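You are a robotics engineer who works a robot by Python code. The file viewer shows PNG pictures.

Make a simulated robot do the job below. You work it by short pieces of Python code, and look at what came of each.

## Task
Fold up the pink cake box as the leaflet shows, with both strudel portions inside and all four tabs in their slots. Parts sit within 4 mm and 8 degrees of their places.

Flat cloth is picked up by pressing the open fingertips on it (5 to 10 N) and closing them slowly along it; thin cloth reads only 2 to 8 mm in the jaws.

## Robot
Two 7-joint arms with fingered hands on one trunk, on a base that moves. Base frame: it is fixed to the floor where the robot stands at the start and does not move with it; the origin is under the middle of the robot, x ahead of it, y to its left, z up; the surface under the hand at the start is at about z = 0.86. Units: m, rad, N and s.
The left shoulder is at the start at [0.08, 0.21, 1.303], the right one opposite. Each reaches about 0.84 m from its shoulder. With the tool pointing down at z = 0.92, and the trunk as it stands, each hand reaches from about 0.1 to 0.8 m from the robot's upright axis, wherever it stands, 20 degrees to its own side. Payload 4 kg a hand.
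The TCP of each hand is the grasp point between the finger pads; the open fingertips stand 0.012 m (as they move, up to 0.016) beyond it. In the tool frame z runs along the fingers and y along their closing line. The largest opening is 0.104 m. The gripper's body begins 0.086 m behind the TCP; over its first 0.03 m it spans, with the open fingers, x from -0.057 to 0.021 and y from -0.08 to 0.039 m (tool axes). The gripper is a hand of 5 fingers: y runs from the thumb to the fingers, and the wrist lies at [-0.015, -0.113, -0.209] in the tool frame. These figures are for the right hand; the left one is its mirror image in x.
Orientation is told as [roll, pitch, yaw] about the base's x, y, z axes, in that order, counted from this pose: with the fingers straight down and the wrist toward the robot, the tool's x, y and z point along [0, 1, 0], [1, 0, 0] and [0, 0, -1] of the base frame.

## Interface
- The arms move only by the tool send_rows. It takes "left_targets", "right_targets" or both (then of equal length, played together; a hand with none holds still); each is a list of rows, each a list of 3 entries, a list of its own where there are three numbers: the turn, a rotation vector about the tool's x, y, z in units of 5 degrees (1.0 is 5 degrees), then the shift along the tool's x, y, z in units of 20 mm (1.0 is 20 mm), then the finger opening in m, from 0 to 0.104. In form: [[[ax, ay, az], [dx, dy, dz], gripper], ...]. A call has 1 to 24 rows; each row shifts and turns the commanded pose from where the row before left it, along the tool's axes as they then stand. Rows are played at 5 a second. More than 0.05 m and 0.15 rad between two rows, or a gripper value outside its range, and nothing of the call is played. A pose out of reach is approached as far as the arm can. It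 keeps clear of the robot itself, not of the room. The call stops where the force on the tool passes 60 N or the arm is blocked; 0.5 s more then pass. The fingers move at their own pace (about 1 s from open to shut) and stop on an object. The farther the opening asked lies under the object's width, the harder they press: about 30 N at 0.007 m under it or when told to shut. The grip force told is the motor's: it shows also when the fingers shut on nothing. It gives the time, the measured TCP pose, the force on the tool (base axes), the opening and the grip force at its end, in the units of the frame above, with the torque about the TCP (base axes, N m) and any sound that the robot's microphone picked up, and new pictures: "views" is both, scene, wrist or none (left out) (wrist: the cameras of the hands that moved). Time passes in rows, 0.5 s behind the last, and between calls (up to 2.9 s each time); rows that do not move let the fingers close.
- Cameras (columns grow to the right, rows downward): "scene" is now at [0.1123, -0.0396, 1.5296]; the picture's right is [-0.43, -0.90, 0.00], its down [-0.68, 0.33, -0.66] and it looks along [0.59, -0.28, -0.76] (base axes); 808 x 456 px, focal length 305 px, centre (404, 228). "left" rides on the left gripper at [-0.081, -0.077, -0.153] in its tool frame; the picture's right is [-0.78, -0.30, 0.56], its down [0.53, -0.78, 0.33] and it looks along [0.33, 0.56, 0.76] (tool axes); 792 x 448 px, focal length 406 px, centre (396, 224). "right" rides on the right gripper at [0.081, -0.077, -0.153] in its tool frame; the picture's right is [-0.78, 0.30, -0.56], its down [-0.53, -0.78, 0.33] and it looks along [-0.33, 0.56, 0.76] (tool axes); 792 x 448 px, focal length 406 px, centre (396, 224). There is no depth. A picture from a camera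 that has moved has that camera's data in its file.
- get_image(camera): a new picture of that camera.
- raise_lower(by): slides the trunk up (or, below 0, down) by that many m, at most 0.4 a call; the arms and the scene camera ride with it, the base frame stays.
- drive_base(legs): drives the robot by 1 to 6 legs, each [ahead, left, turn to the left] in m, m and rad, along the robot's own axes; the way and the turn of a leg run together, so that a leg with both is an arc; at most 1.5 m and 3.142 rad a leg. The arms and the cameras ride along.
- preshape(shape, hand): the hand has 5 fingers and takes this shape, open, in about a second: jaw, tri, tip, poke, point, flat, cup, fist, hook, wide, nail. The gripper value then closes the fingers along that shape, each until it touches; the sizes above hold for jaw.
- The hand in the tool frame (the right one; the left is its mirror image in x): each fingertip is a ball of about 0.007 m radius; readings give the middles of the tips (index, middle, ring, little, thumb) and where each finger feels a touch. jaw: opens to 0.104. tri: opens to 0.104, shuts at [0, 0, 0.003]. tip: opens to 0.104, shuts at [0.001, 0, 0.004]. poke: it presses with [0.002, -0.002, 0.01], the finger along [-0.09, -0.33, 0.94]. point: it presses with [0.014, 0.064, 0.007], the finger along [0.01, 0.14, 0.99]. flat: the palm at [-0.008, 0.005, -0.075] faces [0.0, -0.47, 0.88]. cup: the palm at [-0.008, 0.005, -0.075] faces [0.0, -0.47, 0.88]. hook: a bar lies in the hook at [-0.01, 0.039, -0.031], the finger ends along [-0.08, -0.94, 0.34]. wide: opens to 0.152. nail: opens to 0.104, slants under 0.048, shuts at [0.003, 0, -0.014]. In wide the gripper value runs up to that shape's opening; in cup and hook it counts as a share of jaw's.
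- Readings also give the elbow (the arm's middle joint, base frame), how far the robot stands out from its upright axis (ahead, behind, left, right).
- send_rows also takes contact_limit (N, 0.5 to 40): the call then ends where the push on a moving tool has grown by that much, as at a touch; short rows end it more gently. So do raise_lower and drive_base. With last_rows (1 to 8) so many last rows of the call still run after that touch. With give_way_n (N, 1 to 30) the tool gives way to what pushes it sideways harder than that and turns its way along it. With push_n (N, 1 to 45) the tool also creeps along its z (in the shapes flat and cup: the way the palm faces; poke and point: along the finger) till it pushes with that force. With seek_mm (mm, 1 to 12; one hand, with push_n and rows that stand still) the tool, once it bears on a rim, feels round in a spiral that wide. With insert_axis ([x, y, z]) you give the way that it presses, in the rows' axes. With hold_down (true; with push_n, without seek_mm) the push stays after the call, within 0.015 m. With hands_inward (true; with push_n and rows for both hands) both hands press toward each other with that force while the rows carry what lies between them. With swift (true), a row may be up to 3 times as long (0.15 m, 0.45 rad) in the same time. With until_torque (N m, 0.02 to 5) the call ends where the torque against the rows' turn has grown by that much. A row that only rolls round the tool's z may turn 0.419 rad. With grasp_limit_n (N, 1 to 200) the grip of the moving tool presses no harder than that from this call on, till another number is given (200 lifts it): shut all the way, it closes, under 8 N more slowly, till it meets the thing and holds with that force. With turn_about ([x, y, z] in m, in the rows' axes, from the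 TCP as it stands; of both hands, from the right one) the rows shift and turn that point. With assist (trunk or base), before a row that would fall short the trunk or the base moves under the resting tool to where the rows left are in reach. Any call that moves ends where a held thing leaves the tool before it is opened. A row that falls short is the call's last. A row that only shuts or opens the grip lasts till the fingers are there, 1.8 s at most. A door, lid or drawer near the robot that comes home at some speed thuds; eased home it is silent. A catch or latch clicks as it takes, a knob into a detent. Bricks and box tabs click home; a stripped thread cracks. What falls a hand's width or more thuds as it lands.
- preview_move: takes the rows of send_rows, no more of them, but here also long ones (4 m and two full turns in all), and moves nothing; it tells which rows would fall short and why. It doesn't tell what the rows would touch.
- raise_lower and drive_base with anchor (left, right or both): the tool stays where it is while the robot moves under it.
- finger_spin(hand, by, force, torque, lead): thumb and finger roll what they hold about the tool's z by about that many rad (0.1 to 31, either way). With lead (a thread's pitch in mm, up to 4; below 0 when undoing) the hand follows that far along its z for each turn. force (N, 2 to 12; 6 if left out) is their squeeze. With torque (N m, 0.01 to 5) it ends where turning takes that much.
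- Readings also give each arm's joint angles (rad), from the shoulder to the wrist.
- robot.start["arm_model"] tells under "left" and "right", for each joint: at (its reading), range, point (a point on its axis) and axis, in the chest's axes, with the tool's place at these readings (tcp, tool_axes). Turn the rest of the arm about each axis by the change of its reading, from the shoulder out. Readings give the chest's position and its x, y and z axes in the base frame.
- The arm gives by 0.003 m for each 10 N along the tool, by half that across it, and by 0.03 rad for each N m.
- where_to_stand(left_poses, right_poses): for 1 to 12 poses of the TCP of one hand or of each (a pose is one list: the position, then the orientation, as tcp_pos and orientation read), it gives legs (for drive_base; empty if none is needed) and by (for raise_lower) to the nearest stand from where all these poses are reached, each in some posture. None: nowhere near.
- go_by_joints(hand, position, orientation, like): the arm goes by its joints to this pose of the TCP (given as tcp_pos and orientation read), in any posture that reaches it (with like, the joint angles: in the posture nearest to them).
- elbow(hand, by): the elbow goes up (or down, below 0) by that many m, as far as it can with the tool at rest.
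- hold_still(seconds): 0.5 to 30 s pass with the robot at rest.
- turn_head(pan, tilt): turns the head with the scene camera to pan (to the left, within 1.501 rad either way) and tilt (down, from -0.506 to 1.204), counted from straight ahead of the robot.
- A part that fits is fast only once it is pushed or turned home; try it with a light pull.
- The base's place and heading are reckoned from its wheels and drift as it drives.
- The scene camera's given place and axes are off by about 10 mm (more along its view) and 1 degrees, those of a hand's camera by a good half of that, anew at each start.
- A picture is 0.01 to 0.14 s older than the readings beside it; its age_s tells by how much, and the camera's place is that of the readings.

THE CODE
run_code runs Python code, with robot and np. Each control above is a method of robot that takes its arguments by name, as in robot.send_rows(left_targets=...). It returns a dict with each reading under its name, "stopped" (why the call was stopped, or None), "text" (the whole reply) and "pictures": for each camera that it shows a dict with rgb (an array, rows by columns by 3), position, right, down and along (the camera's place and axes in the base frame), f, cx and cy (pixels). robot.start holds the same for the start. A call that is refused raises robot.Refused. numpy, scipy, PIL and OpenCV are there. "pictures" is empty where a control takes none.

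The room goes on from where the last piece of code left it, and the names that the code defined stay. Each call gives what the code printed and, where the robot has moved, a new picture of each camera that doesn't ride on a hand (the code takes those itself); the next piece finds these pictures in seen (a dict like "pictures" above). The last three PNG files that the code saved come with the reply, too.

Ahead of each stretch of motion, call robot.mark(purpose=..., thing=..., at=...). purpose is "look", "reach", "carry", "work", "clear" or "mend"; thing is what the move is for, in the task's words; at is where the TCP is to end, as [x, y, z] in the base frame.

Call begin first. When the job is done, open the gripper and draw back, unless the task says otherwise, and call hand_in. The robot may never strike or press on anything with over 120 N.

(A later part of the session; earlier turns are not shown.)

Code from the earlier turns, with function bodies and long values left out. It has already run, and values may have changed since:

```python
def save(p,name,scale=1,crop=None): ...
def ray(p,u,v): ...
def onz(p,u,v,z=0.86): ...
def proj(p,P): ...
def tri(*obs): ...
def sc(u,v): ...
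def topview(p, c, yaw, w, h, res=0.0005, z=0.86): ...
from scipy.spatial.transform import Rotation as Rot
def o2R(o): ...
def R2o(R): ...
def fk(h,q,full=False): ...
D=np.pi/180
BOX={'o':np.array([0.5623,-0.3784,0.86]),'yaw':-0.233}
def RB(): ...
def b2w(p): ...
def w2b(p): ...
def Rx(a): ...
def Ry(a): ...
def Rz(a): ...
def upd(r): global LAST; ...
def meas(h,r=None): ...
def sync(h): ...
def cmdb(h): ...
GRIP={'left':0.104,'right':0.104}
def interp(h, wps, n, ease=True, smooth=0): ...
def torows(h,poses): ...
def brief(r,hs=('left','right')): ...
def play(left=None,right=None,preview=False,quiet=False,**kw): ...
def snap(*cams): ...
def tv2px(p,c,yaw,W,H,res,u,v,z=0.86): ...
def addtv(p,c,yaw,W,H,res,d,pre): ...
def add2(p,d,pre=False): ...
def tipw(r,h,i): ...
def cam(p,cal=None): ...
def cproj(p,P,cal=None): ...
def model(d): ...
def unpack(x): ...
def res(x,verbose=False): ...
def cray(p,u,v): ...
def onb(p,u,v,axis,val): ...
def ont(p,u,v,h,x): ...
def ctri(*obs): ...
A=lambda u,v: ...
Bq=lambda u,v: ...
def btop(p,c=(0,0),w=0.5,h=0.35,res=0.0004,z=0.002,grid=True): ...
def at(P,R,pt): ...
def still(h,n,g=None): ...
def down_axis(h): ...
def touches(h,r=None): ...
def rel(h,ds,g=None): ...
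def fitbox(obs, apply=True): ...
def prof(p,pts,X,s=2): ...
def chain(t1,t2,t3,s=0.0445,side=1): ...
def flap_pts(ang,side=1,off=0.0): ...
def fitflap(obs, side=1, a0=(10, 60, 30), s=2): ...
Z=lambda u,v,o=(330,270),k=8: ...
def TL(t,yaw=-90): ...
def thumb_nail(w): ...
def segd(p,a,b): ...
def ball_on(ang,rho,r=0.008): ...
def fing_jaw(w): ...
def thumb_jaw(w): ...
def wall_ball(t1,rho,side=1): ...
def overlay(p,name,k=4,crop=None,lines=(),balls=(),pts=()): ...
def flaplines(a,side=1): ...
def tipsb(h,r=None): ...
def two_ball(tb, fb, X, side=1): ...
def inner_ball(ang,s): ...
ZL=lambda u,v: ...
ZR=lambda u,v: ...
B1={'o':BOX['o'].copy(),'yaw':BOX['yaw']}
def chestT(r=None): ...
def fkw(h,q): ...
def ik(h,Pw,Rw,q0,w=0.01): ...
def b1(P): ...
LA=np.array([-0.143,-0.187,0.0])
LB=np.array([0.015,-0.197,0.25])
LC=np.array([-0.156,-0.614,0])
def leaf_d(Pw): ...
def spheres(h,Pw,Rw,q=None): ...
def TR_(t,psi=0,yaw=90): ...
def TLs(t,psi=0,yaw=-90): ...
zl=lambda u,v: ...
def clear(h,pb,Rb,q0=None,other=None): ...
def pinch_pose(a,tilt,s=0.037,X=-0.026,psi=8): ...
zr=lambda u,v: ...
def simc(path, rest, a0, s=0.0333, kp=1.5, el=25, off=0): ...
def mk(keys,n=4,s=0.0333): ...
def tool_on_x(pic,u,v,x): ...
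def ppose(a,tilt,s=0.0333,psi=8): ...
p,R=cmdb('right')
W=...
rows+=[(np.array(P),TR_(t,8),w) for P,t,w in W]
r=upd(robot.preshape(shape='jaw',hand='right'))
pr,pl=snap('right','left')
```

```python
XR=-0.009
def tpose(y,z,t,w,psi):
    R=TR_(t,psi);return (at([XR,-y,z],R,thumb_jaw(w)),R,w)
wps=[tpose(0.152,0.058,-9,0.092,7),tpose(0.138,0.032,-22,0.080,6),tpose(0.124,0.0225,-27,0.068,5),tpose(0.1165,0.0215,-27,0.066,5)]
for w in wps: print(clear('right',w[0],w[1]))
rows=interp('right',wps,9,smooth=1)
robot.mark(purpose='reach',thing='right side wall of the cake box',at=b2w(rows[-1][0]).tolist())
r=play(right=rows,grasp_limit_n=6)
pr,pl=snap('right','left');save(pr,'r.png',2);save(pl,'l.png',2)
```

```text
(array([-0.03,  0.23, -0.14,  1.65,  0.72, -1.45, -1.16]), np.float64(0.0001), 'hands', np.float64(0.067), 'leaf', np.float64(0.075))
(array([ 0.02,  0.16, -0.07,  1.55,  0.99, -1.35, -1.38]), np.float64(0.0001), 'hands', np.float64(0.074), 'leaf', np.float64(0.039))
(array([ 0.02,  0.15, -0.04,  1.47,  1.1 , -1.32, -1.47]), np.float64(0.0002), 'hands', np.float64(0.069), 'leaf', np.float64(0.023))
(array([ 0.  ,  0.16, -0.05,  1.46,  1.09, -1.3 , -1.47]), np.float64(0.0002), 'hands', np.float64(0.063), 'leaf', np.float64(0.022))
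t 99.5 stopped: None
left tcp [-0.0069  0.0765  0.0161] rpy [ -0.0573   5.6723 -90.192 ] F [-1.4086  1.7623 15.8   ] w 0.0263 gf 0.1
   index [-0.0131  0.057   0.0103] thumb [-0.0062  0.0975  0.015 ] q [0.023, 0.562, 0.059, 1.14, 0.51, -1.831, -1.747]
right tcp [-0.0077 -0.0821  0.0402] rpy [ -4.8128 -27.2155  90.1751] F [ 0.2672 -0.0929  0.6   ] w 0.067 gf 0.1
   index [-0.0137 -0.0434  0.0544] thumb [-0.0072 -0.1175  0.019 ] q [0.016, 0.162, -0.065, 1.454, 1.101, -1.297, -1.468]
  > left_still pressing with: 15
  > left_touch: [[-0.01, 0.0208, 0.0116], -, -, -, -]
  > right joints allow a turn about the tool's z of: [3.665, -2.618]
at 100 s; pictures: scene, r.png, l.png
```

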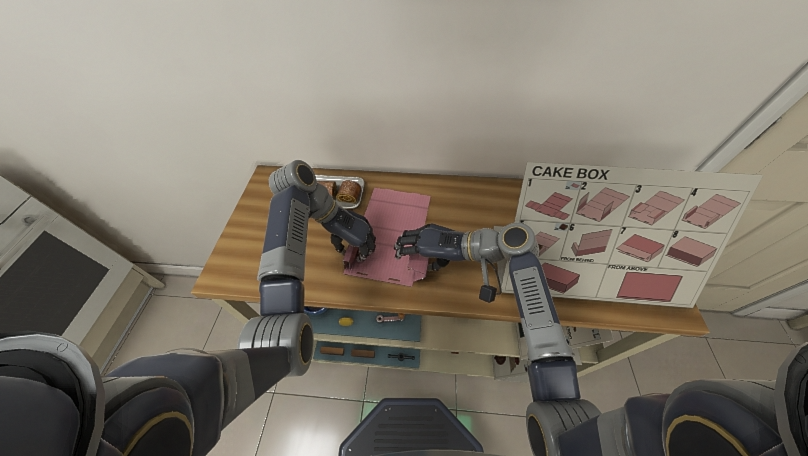

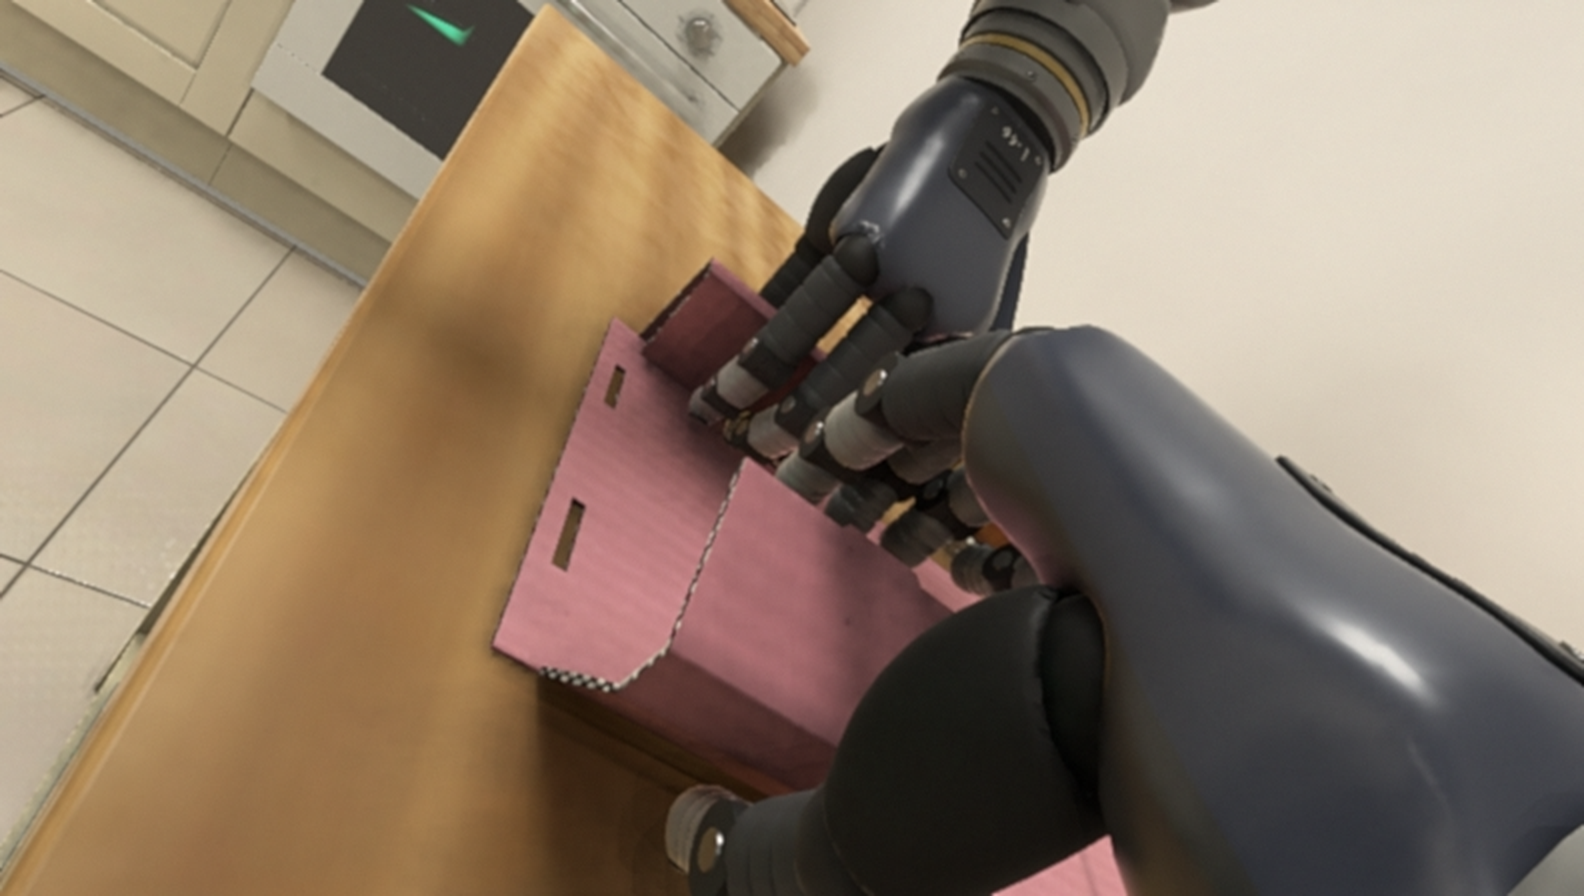

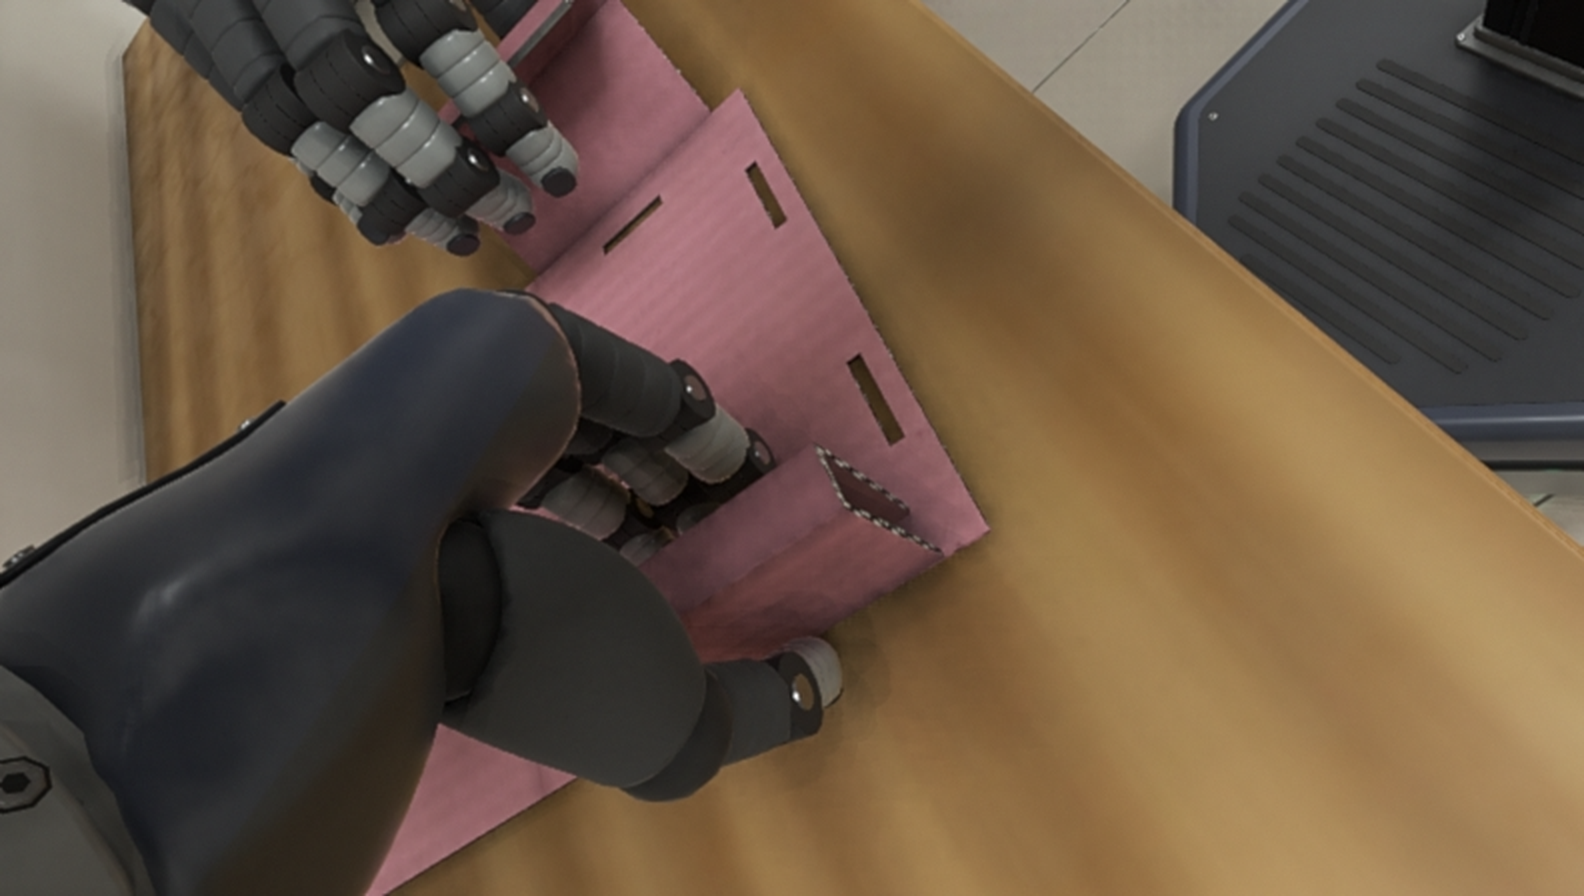

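```python
rows=[]
for t1,rho,t,psi in [(50,0.033,-27,5),(56,0.033,-27,5),(63,0.033,-27,5),(70,0.033,-27,4.5),(77,0.033,-27,4),(84,0.0325,-27,4),(91,0.032,-27,3.5),(96,0.0315,-27,3),(99,0.031,-27,3)]:
    y,z=wall_ball(t1,rho);rows.append(tpose(y-0.0005,z+0.002,t,0.066,psi))
print(clear('right',rows[-1][0],rows[-1][1]))
robot.mark(purpose='work',thing='right side wall of the cake box',at=b2w(rows[-1][0]).tolist())
r=play(right=rows,contact_limit=6)
print(touches('right'))
pr,pl=snap('right','left');save(pr,'r.png',2);save(pl,'l.png',2)
```

```text
(array([-0.04,  0.22, -0.1 ,  1.44,  1.08, -1.26, -1.37]), np.float64(0.0), 'hands', np.float64(0.036), 'leaf', np.float64(0.028))
t 101.9 stopped: None
left tcp [-0.0065  0.0742  0.0163] rpy [ -0.0573   5.7869 -90.0774] F [ 0.6994  2.2273 13.7   ] w 0.0276 gf 0.1
   index [-0.012   0.0546  0.0116] thumb [-0.0058  0.0952  0.0152] q [0.023, 0.559, 0.059, 1.143, 0.508, -1.827, -1.747]
right tcp [-0.0096 -0.0525  0.0544] rpy [ -2.9221 -26.7571  90.347 ] F [-0.3944 -2.8574 -1.8   ] w 0.0675 gf 0.1
   index [-0.0159 -0.0145  0.0686] thumb [-0.0091 -0.0873  0.0338] q [-0.04, 0.218, -0.101, 1.442, 1.08, -1.267, -1.365]
  > left_still pressing with: 15
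  > left_touch: [[-0.0097, 0.0203, 0.0109], -, -, -, -]
  > right_touch: [-, -, -, -, [-0.0009, -0.0358, 0.0064]]
  > right joints allow a turn about the tool's z of: [3.316, -2.443]
([None, None, None, None, [-0.0009, -0.0358, 0.0064]], [None, None, None, None, array([-0.0082, -0.0816,  0.0326])])
at 102 s; pictures: scene, r.png, l.png
```

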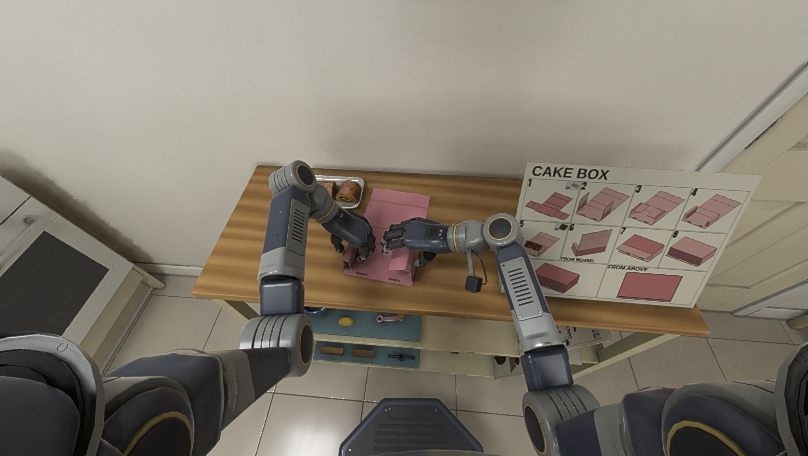

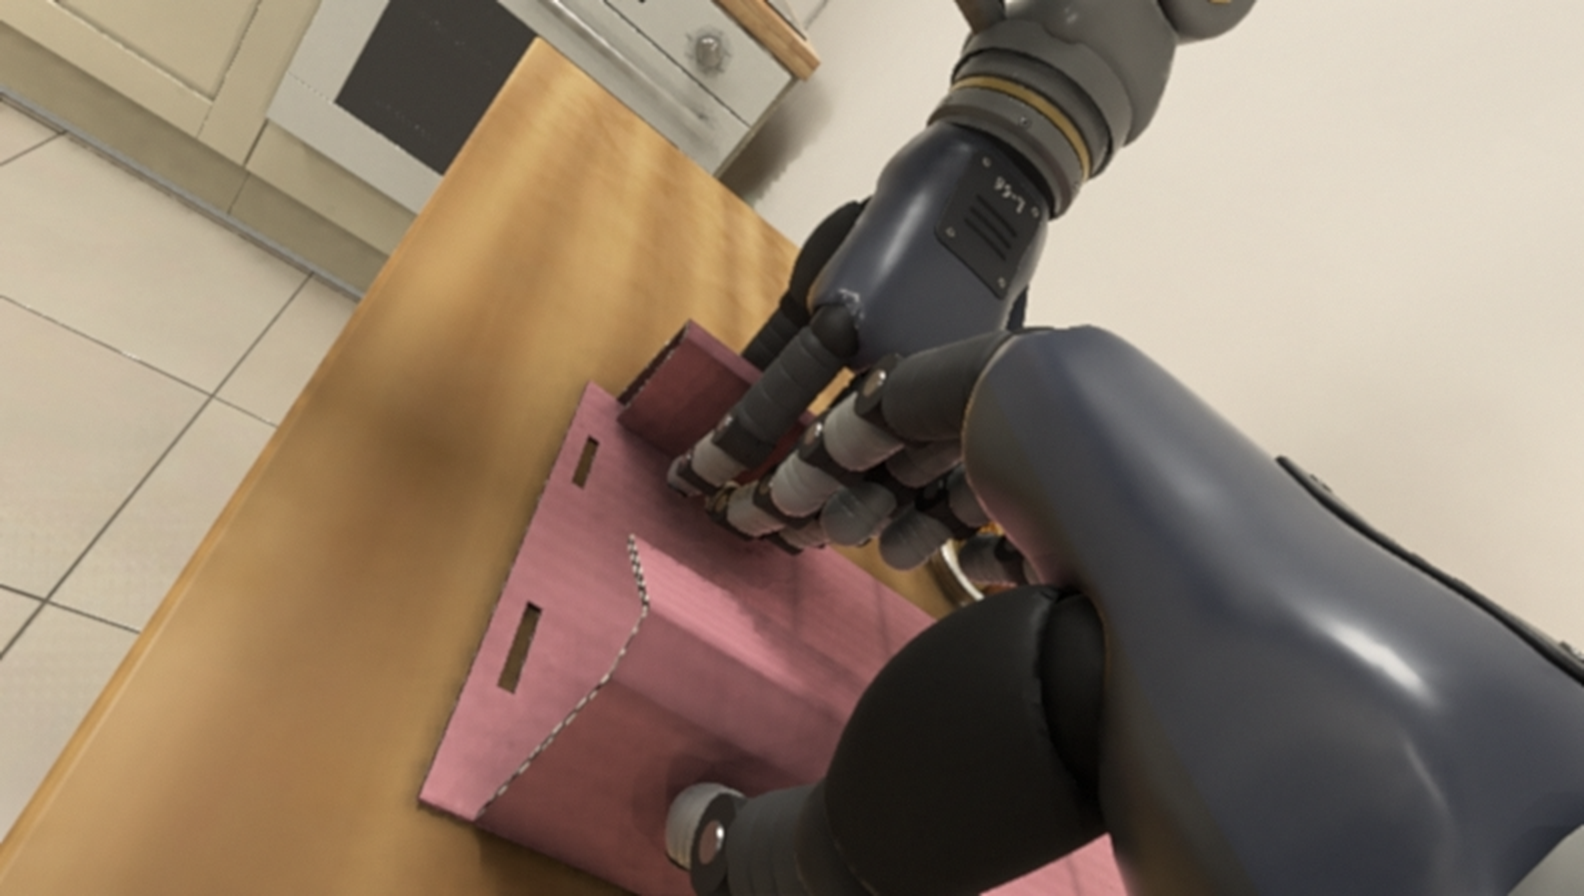

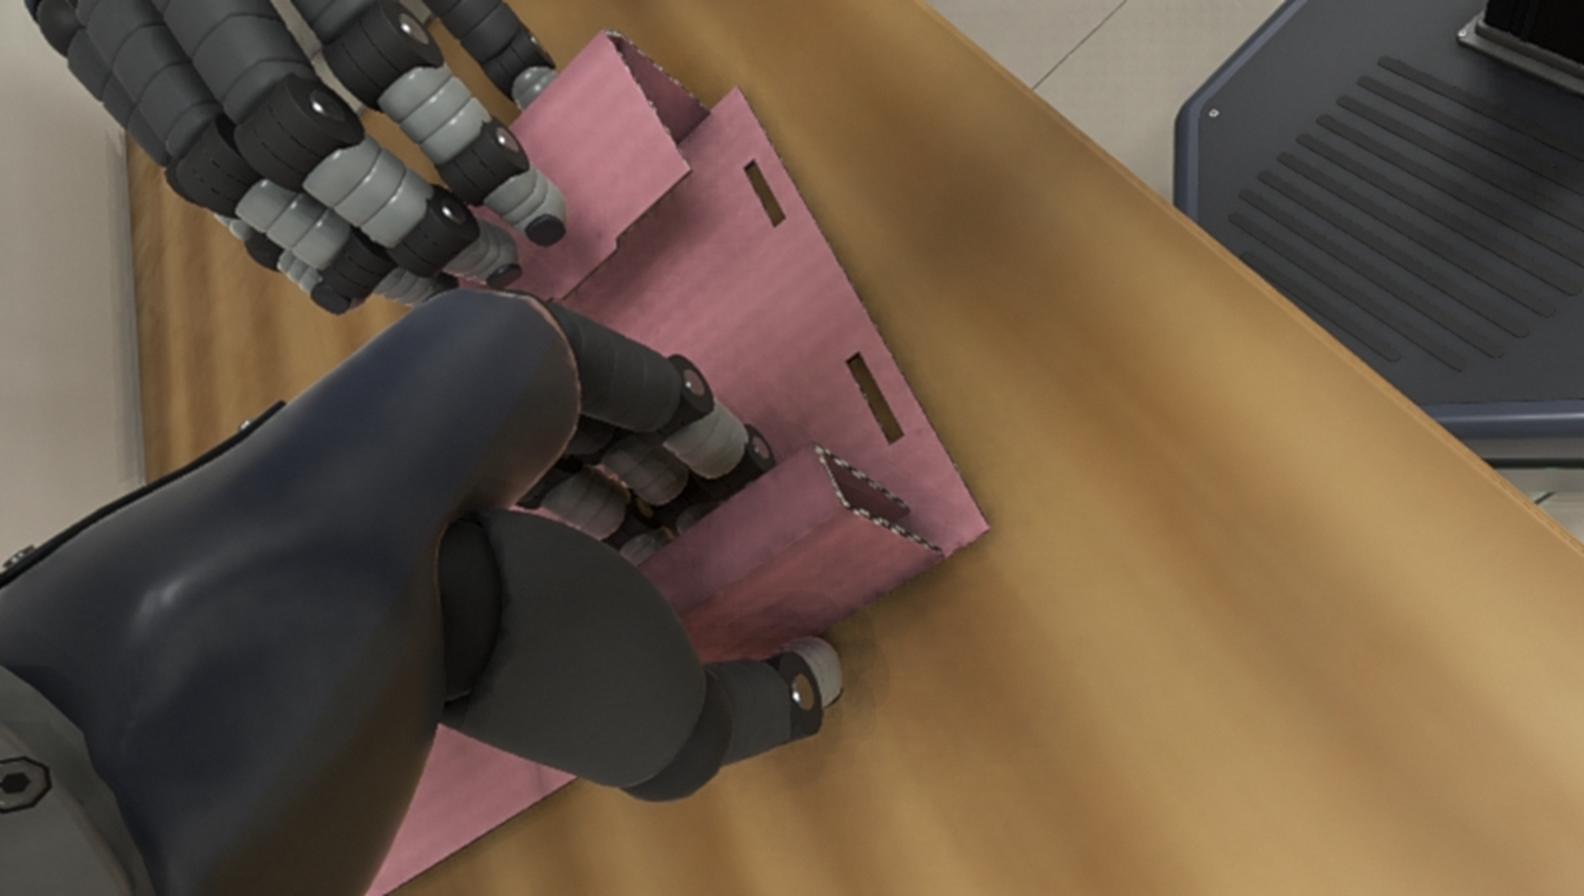

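```python
a=fitflap([(pr,[('FR',420,798),('RRF',478,818),('SFR',520,648),('SFL',585,463),('FL',591,379),('c2f',607,677),('c3f',647,603),('ef',631,536)]),
           (pl,[('FR',738,86),('FL',989,528),('RRF',711,110),('SFR',765,192),('SFL',874,397),('c3f',607,31),('ef',690,170)])],-1,(99,34,73))
def two_r(tb,fb,psi=0,X=XR,dz=0.001):
    tb=np.array(tb);fb=np.array(fb);d=fb-tb;tl=np.arctan2(-d[1],-d[0])/D;w=np.linalg.norm(d)-0.0145
    R=TR_(tl,psi);m=(tb+fb)/2;return (at([X,-m[0],m[1]+dz],R,[0,0,0.003]),R,w),tl
for ang,s,zt in [((99,34,73),0.027,0.032),((99,48,77),0.027,0.031),((99,60,80),0.027,0.03),((98,72,84),0.027,0.028),((96,80,88),0.027,0.0265),((93,86,90),0.027,0.025),((90,90,90),0.027,0.0235)]:
    tb=wall_ball(ang[0],zt-0.001);fb=inner_ball(ang,s);P,tl=two_r(tb,fb);print(ang,tb.round(4),fb.round(4),round(tl,1),round(P[2],4),chain(*ang,s=0.0465)[-1].round(4))
```

```text
angles [100.2  30.9  73.7] +- [0.7 2.7 2.4] cost 22.4 shifts [array([-0.0029,  0.0002,  0.0007]), array([0.0008, 0.0006, 0.0002])]
[[-0.084, 0.001], [-0.0761, 0.0448], [-0.0664, 0.0559], [-0.026, 0.0371]]
(99, 34, 73) [0.0871 0.0329] [0.0392 0.0511] -20.8 0.0367 [0.0252 0.0353]
(99, 48, 77) [0.0872 0.0319] [0.0397 0.04  ] -9.7 0.0337 [0.0313 0.0207]
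(99, 60, 80) [0.0874 0.0309] [0.0426 0.0312] -0.4 0.0303 [0.0394 0.0104]
(98, 72, 84) [0.0882 0.0289] [0.0482 0.0239] 7.1 0.0258 [0.0505 0.0029]
(96, 80, 88) [0.0893 0.0272] [0.0539 0.0203] 11.1 0.0216 [0.0598 0.    ]
(93, 86, 90) [0.0907 0.0254] [0.0585 0.0188] 11.5 0.0184 [ 0.0662 -0.0008]
(90, 90, 90) [0.092  0.0235] [0.0613 0.0185] 9.3 0.0166 [ 0.0693 -0.001 ]
at 102 s; pictures: none, as the robot has not moved
```

```python
rows=[tpose(0.0868,0.034,t,w,psi) for t,w,psi in [(-26,0.060,2.5),(-25,0.053,2),(-23.5,0.046,1.5),(-22,0.040,1),(-20,0.036,0.5),(-17,0.035,0)]]
robot.mark(purpose='work',thing='right inner wall of the cake box',at=b2w(rows[-1][0]).tolist())
r=play(right=rows)
print(touches('right'))
pr,pl=snap('right','left');save(pr,'r.png',2);save(pl,'l.png',2)
```

```text
t 103.7 stopped: None
left tcp [-0.0079  0.0752  0.0156] rpy [ -0.0573   5.7869 -90.0774] F [-0.3314  2.0616 13.2   ] w 0.0264 gf 0.0
   index [-0.0142  0.0554  0.0092] thumb [-0.0073  0.0962  0.0145] q [0.023, 0.56, 0.059, 1.143, 0.51, -1.831, -1.747]
right tcp [-0.0089 -0.0642  0.0416] rpy [ -0.1146 -17.0741  90.0605] F [ 0.0293 -1.208   0.2   ] w 0.039 gf 5.0
   index [-0.0142 -0.0388  0.0457] thumb [-0.0086 -0.0878  0.0328] q [-0.044, 0.278, -0.134, 1.436, 0.916, -1.347, -1.227]
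  > left_still pressing with: 15
  > left_touch: [[-0.0108, 0.0214, 0.0114], -, -, -, -]
  > right_touch: [[0.0054, 0.0208, 0.008], -, -, -, [-0.0001, -0.019, 0.0049]]
  > right joints allow a turn about the tool's z of: [4.363, -2.443]
([[0.0054, 0.0208, 0.008], None, None, None, [-0.0001, -0.019, 0.0049]], [array([-0.0143, -0.0419,  0.04  ]), None, None, None, array([-0.0088, -0.0809,  0.0313])])
at 104 s; pictures: scene, r.png, l.png
```

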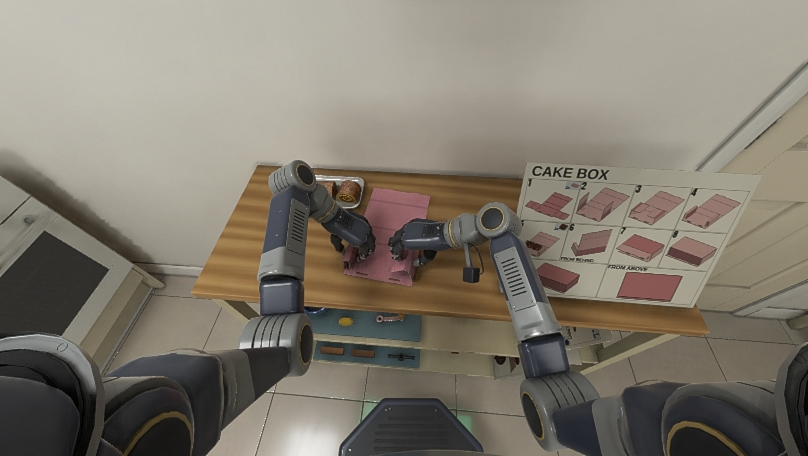

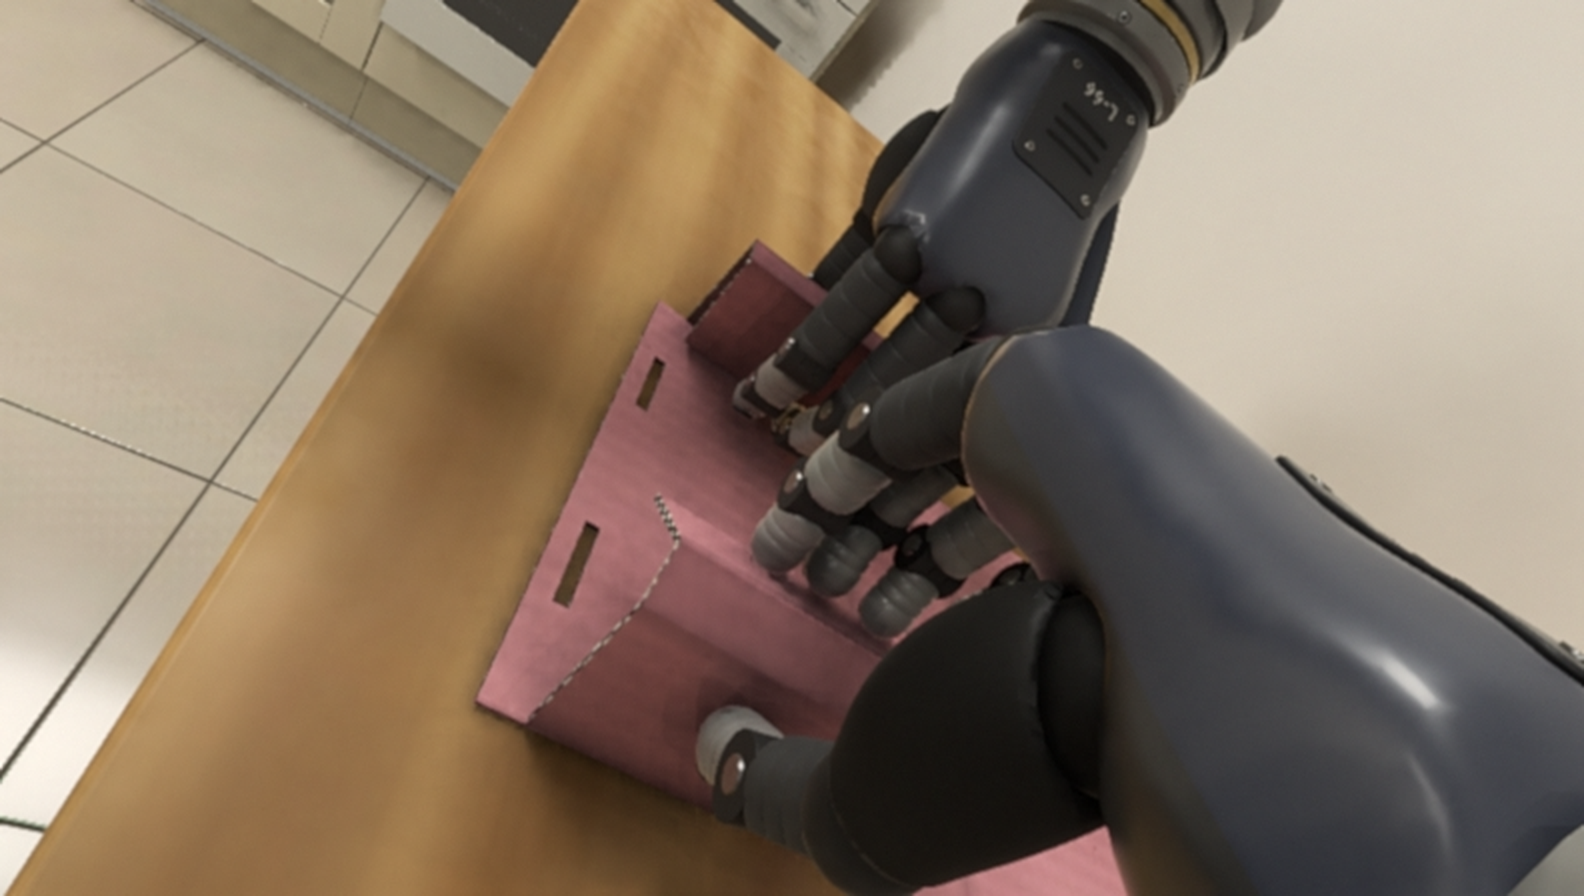

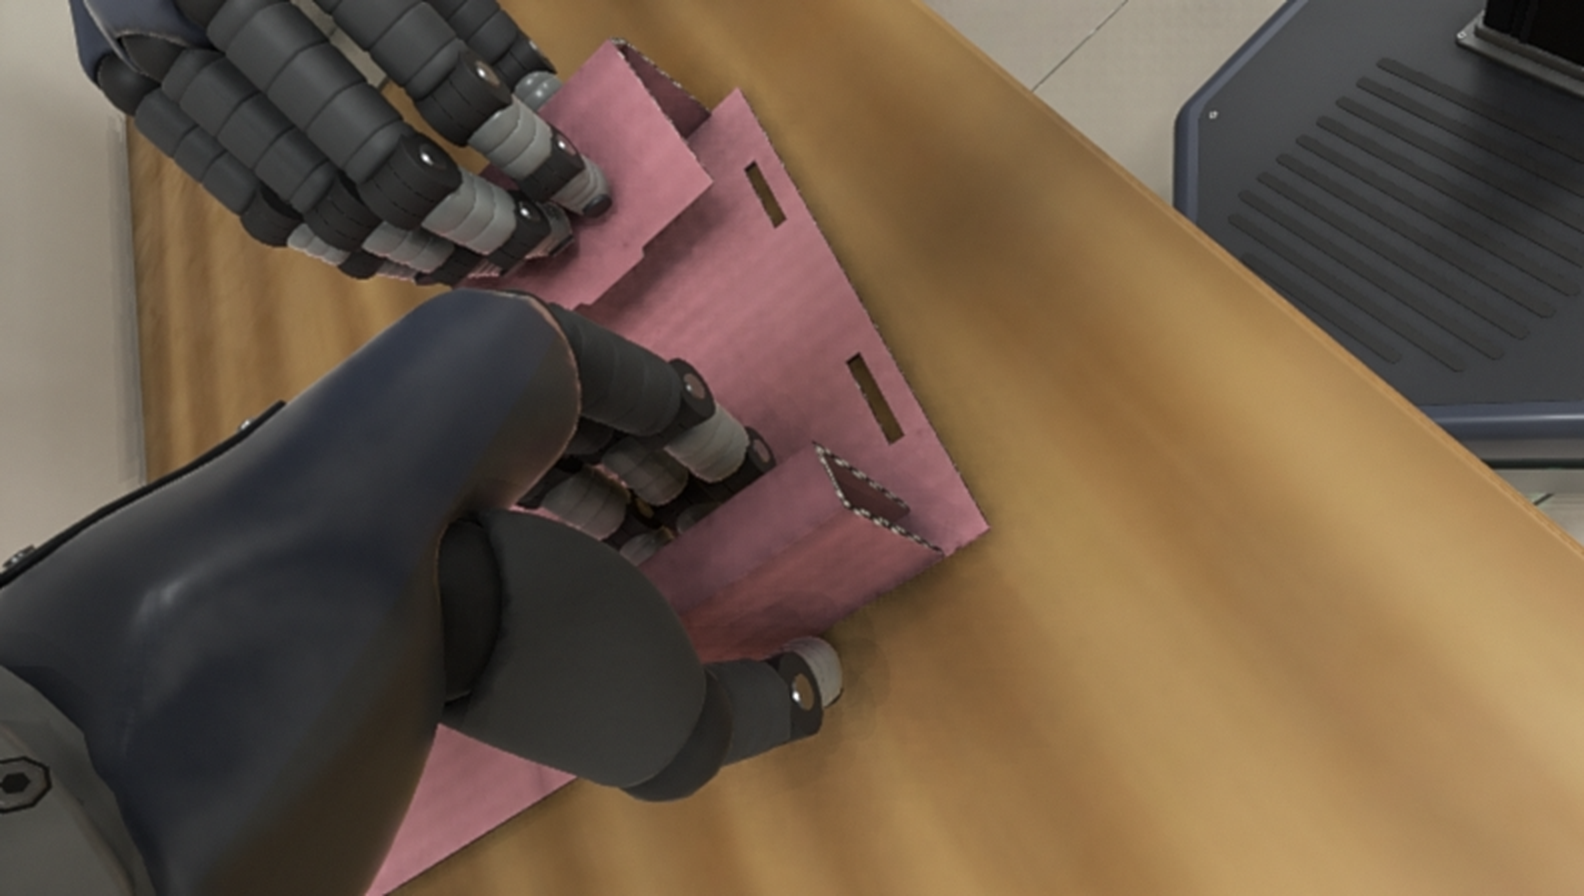

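```python
S=[((99,46,77),0.032),((99,53,78),0.0315),((99,60,80),0.031),((99,66,82),0.030),((98,72,84),0.029),((97,77,86),0.028),((96,81,88),0.0265),((95,84,89),0.0255),((94,86,90),0.025)]
rows=[]
for ang,zt in S:
    (p,R,w),tl=two_r(wall_ball(ang[0],zt-0.001),inner_ball(ang,0.027),0);rows.append((p,R,w-0.002))
print([round(x[2],4) for x in rows])
robot.mark(purpose='work',thing='right inner wall of the cake box',at=b2w(rows[-1][0]).tolist())
r=play(right=rows,contact_limit=10)
print(touches('right'))
pr,pl=snap('right','left');save(pr,'r.png',2);save(pl,'l.png',2)
```

```text
[np.float64(0.0317), np.float64(0.0302), np.float64(0.0282), np.float64(0.0261), np.float64(0.0238), np.float64(0.0215), np.float64(0.0192), np.float64(0.0176), np.float64(0.0164)]
t 106.7 stopped: None
left tcp [-0.0078  0.0754  0.0151] rpy [ -0.0573   5.6723 -90.0774] F [-0.1628  1.2544 14.    ] w 0.0276 gf 0.0
   index [-0.0136  0.0547  0.0103] thumb [-0.0072  0.0964  0.014 ] q [0.023, 0.56, 0.059, 1.141, 0.51, -1.829, -1.747]
right tcp [-0.0082 -0.0735  0.0251] rpy [-0.1719 12.0894 90.2324] F [-0.18   -0.0871  1.8   ] w 0.0196 gf 6.0
   index [-0.0145 -0.0596  0.0185] thumb [-0.0085 -0.0861  0.0256] q [-0.166, 0.466, -0.298, 1.358, 0.473, -1.525, -0.873]
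  > left_still pressing with: 15
  > left_touch: [[-0.0103, 0.0214, 0.0123], -, -, -, -]
  > right_touch: [[0.0056, 0.0095, 0.0027], -, [-0.0274, 0.0087, -0.0004], -, [-0.0004, -0.0062, 0.0016]]
  > right joints allow a turn about the tool's z of: [2.618, -1.571]
([[0.0056, 0.0095, 0.0027], None, [-0.0274, 0.0087, -0.0004], None, [-0.0004, -0.0062, 0.0016]], [array([-0.0138, -0.0648,  0.0205]), None, array([ 0.0192, -0.0648,  0.0237]), None, array([-0.0077, -0.0799,  0.0248])])
at 108 s; pictures: scene, r.png, l.png
```

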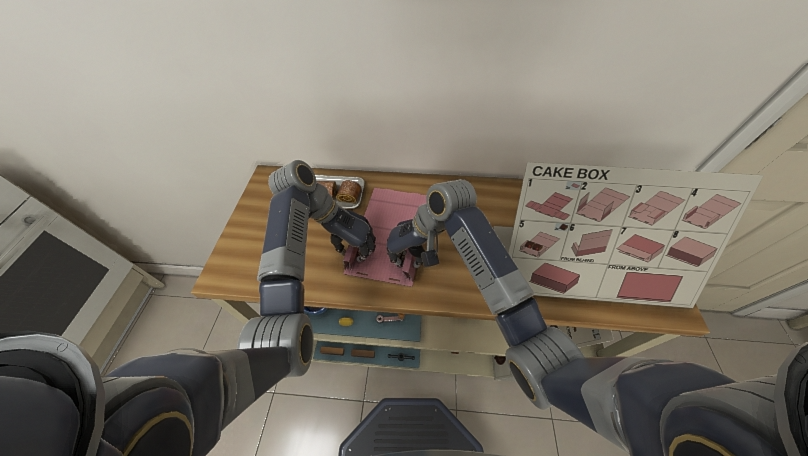

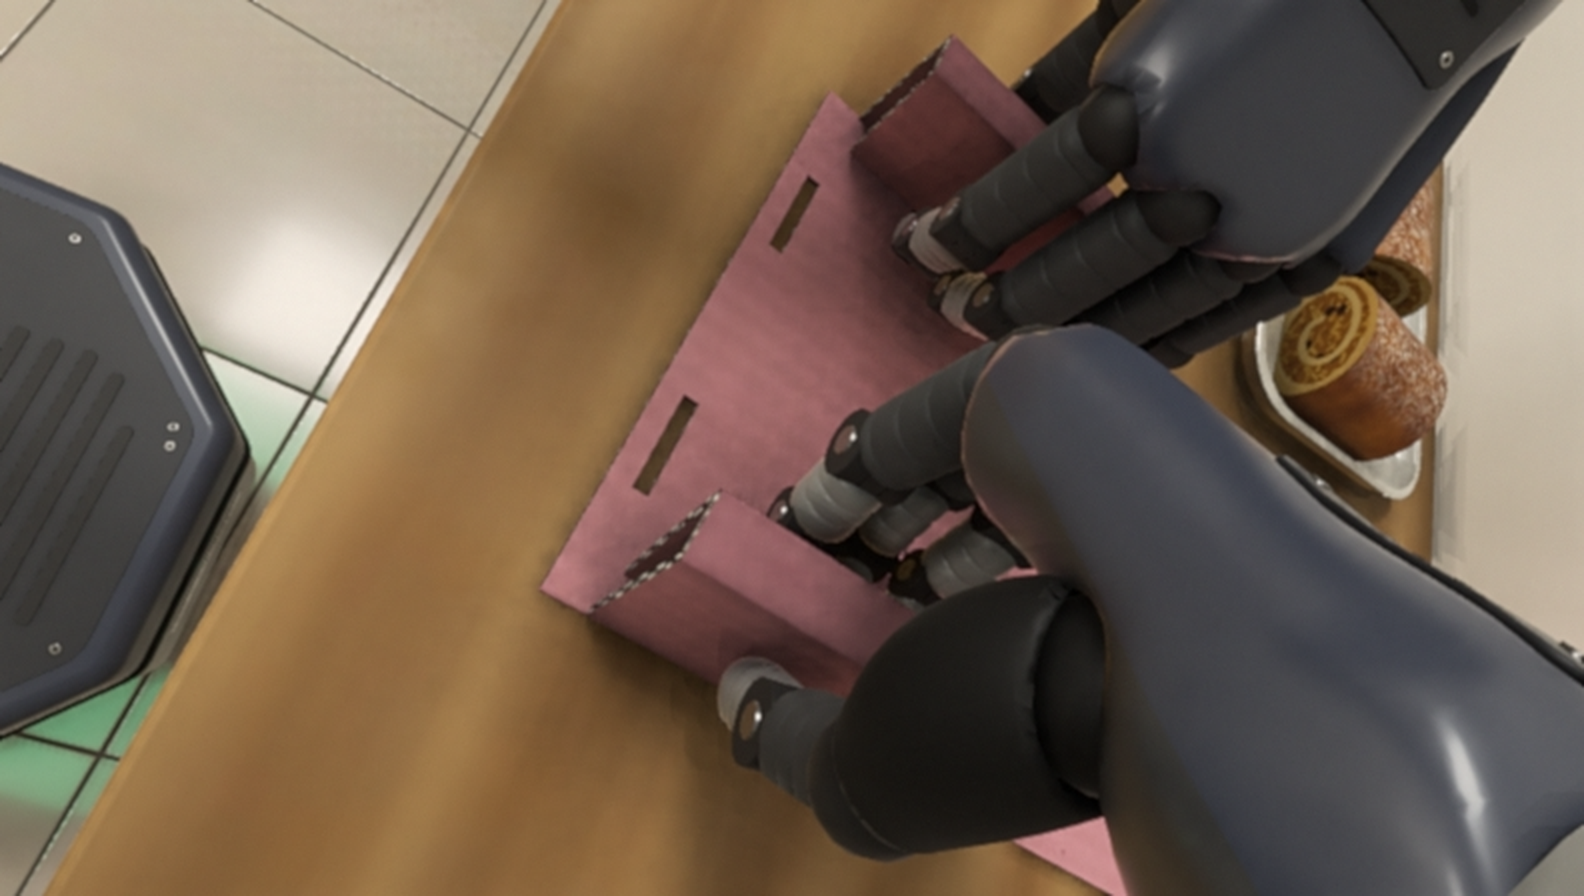

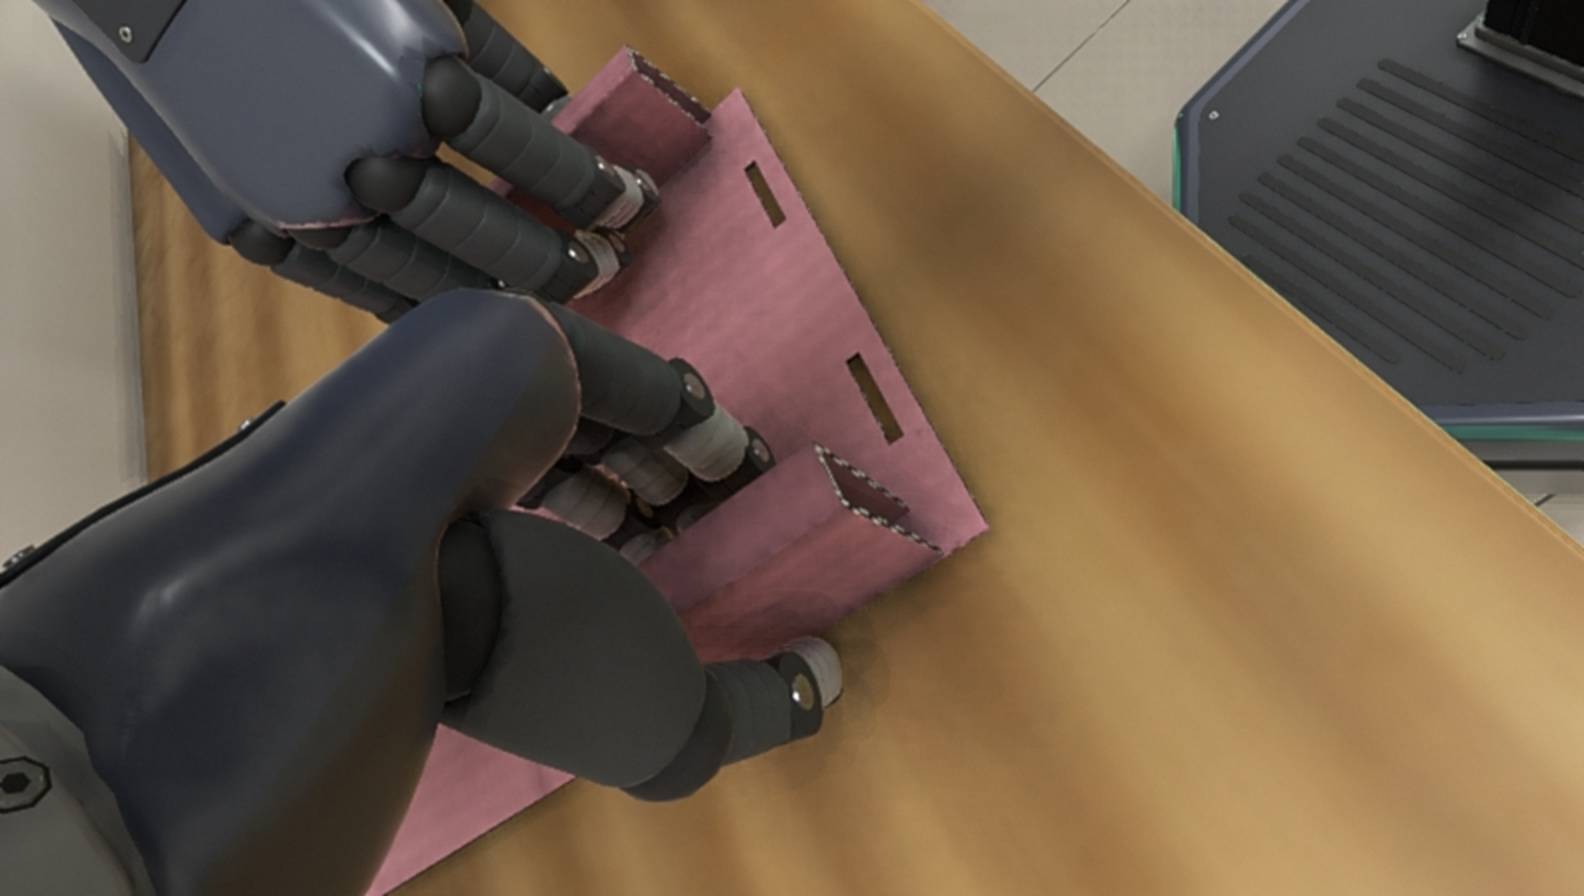

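```python
save(pr,'r.png',10,(260,225,400,345));save(pl,'l.png',10,(270,10,400,125))
```

```text
at 108 s; pictures: r.png, l.png
```

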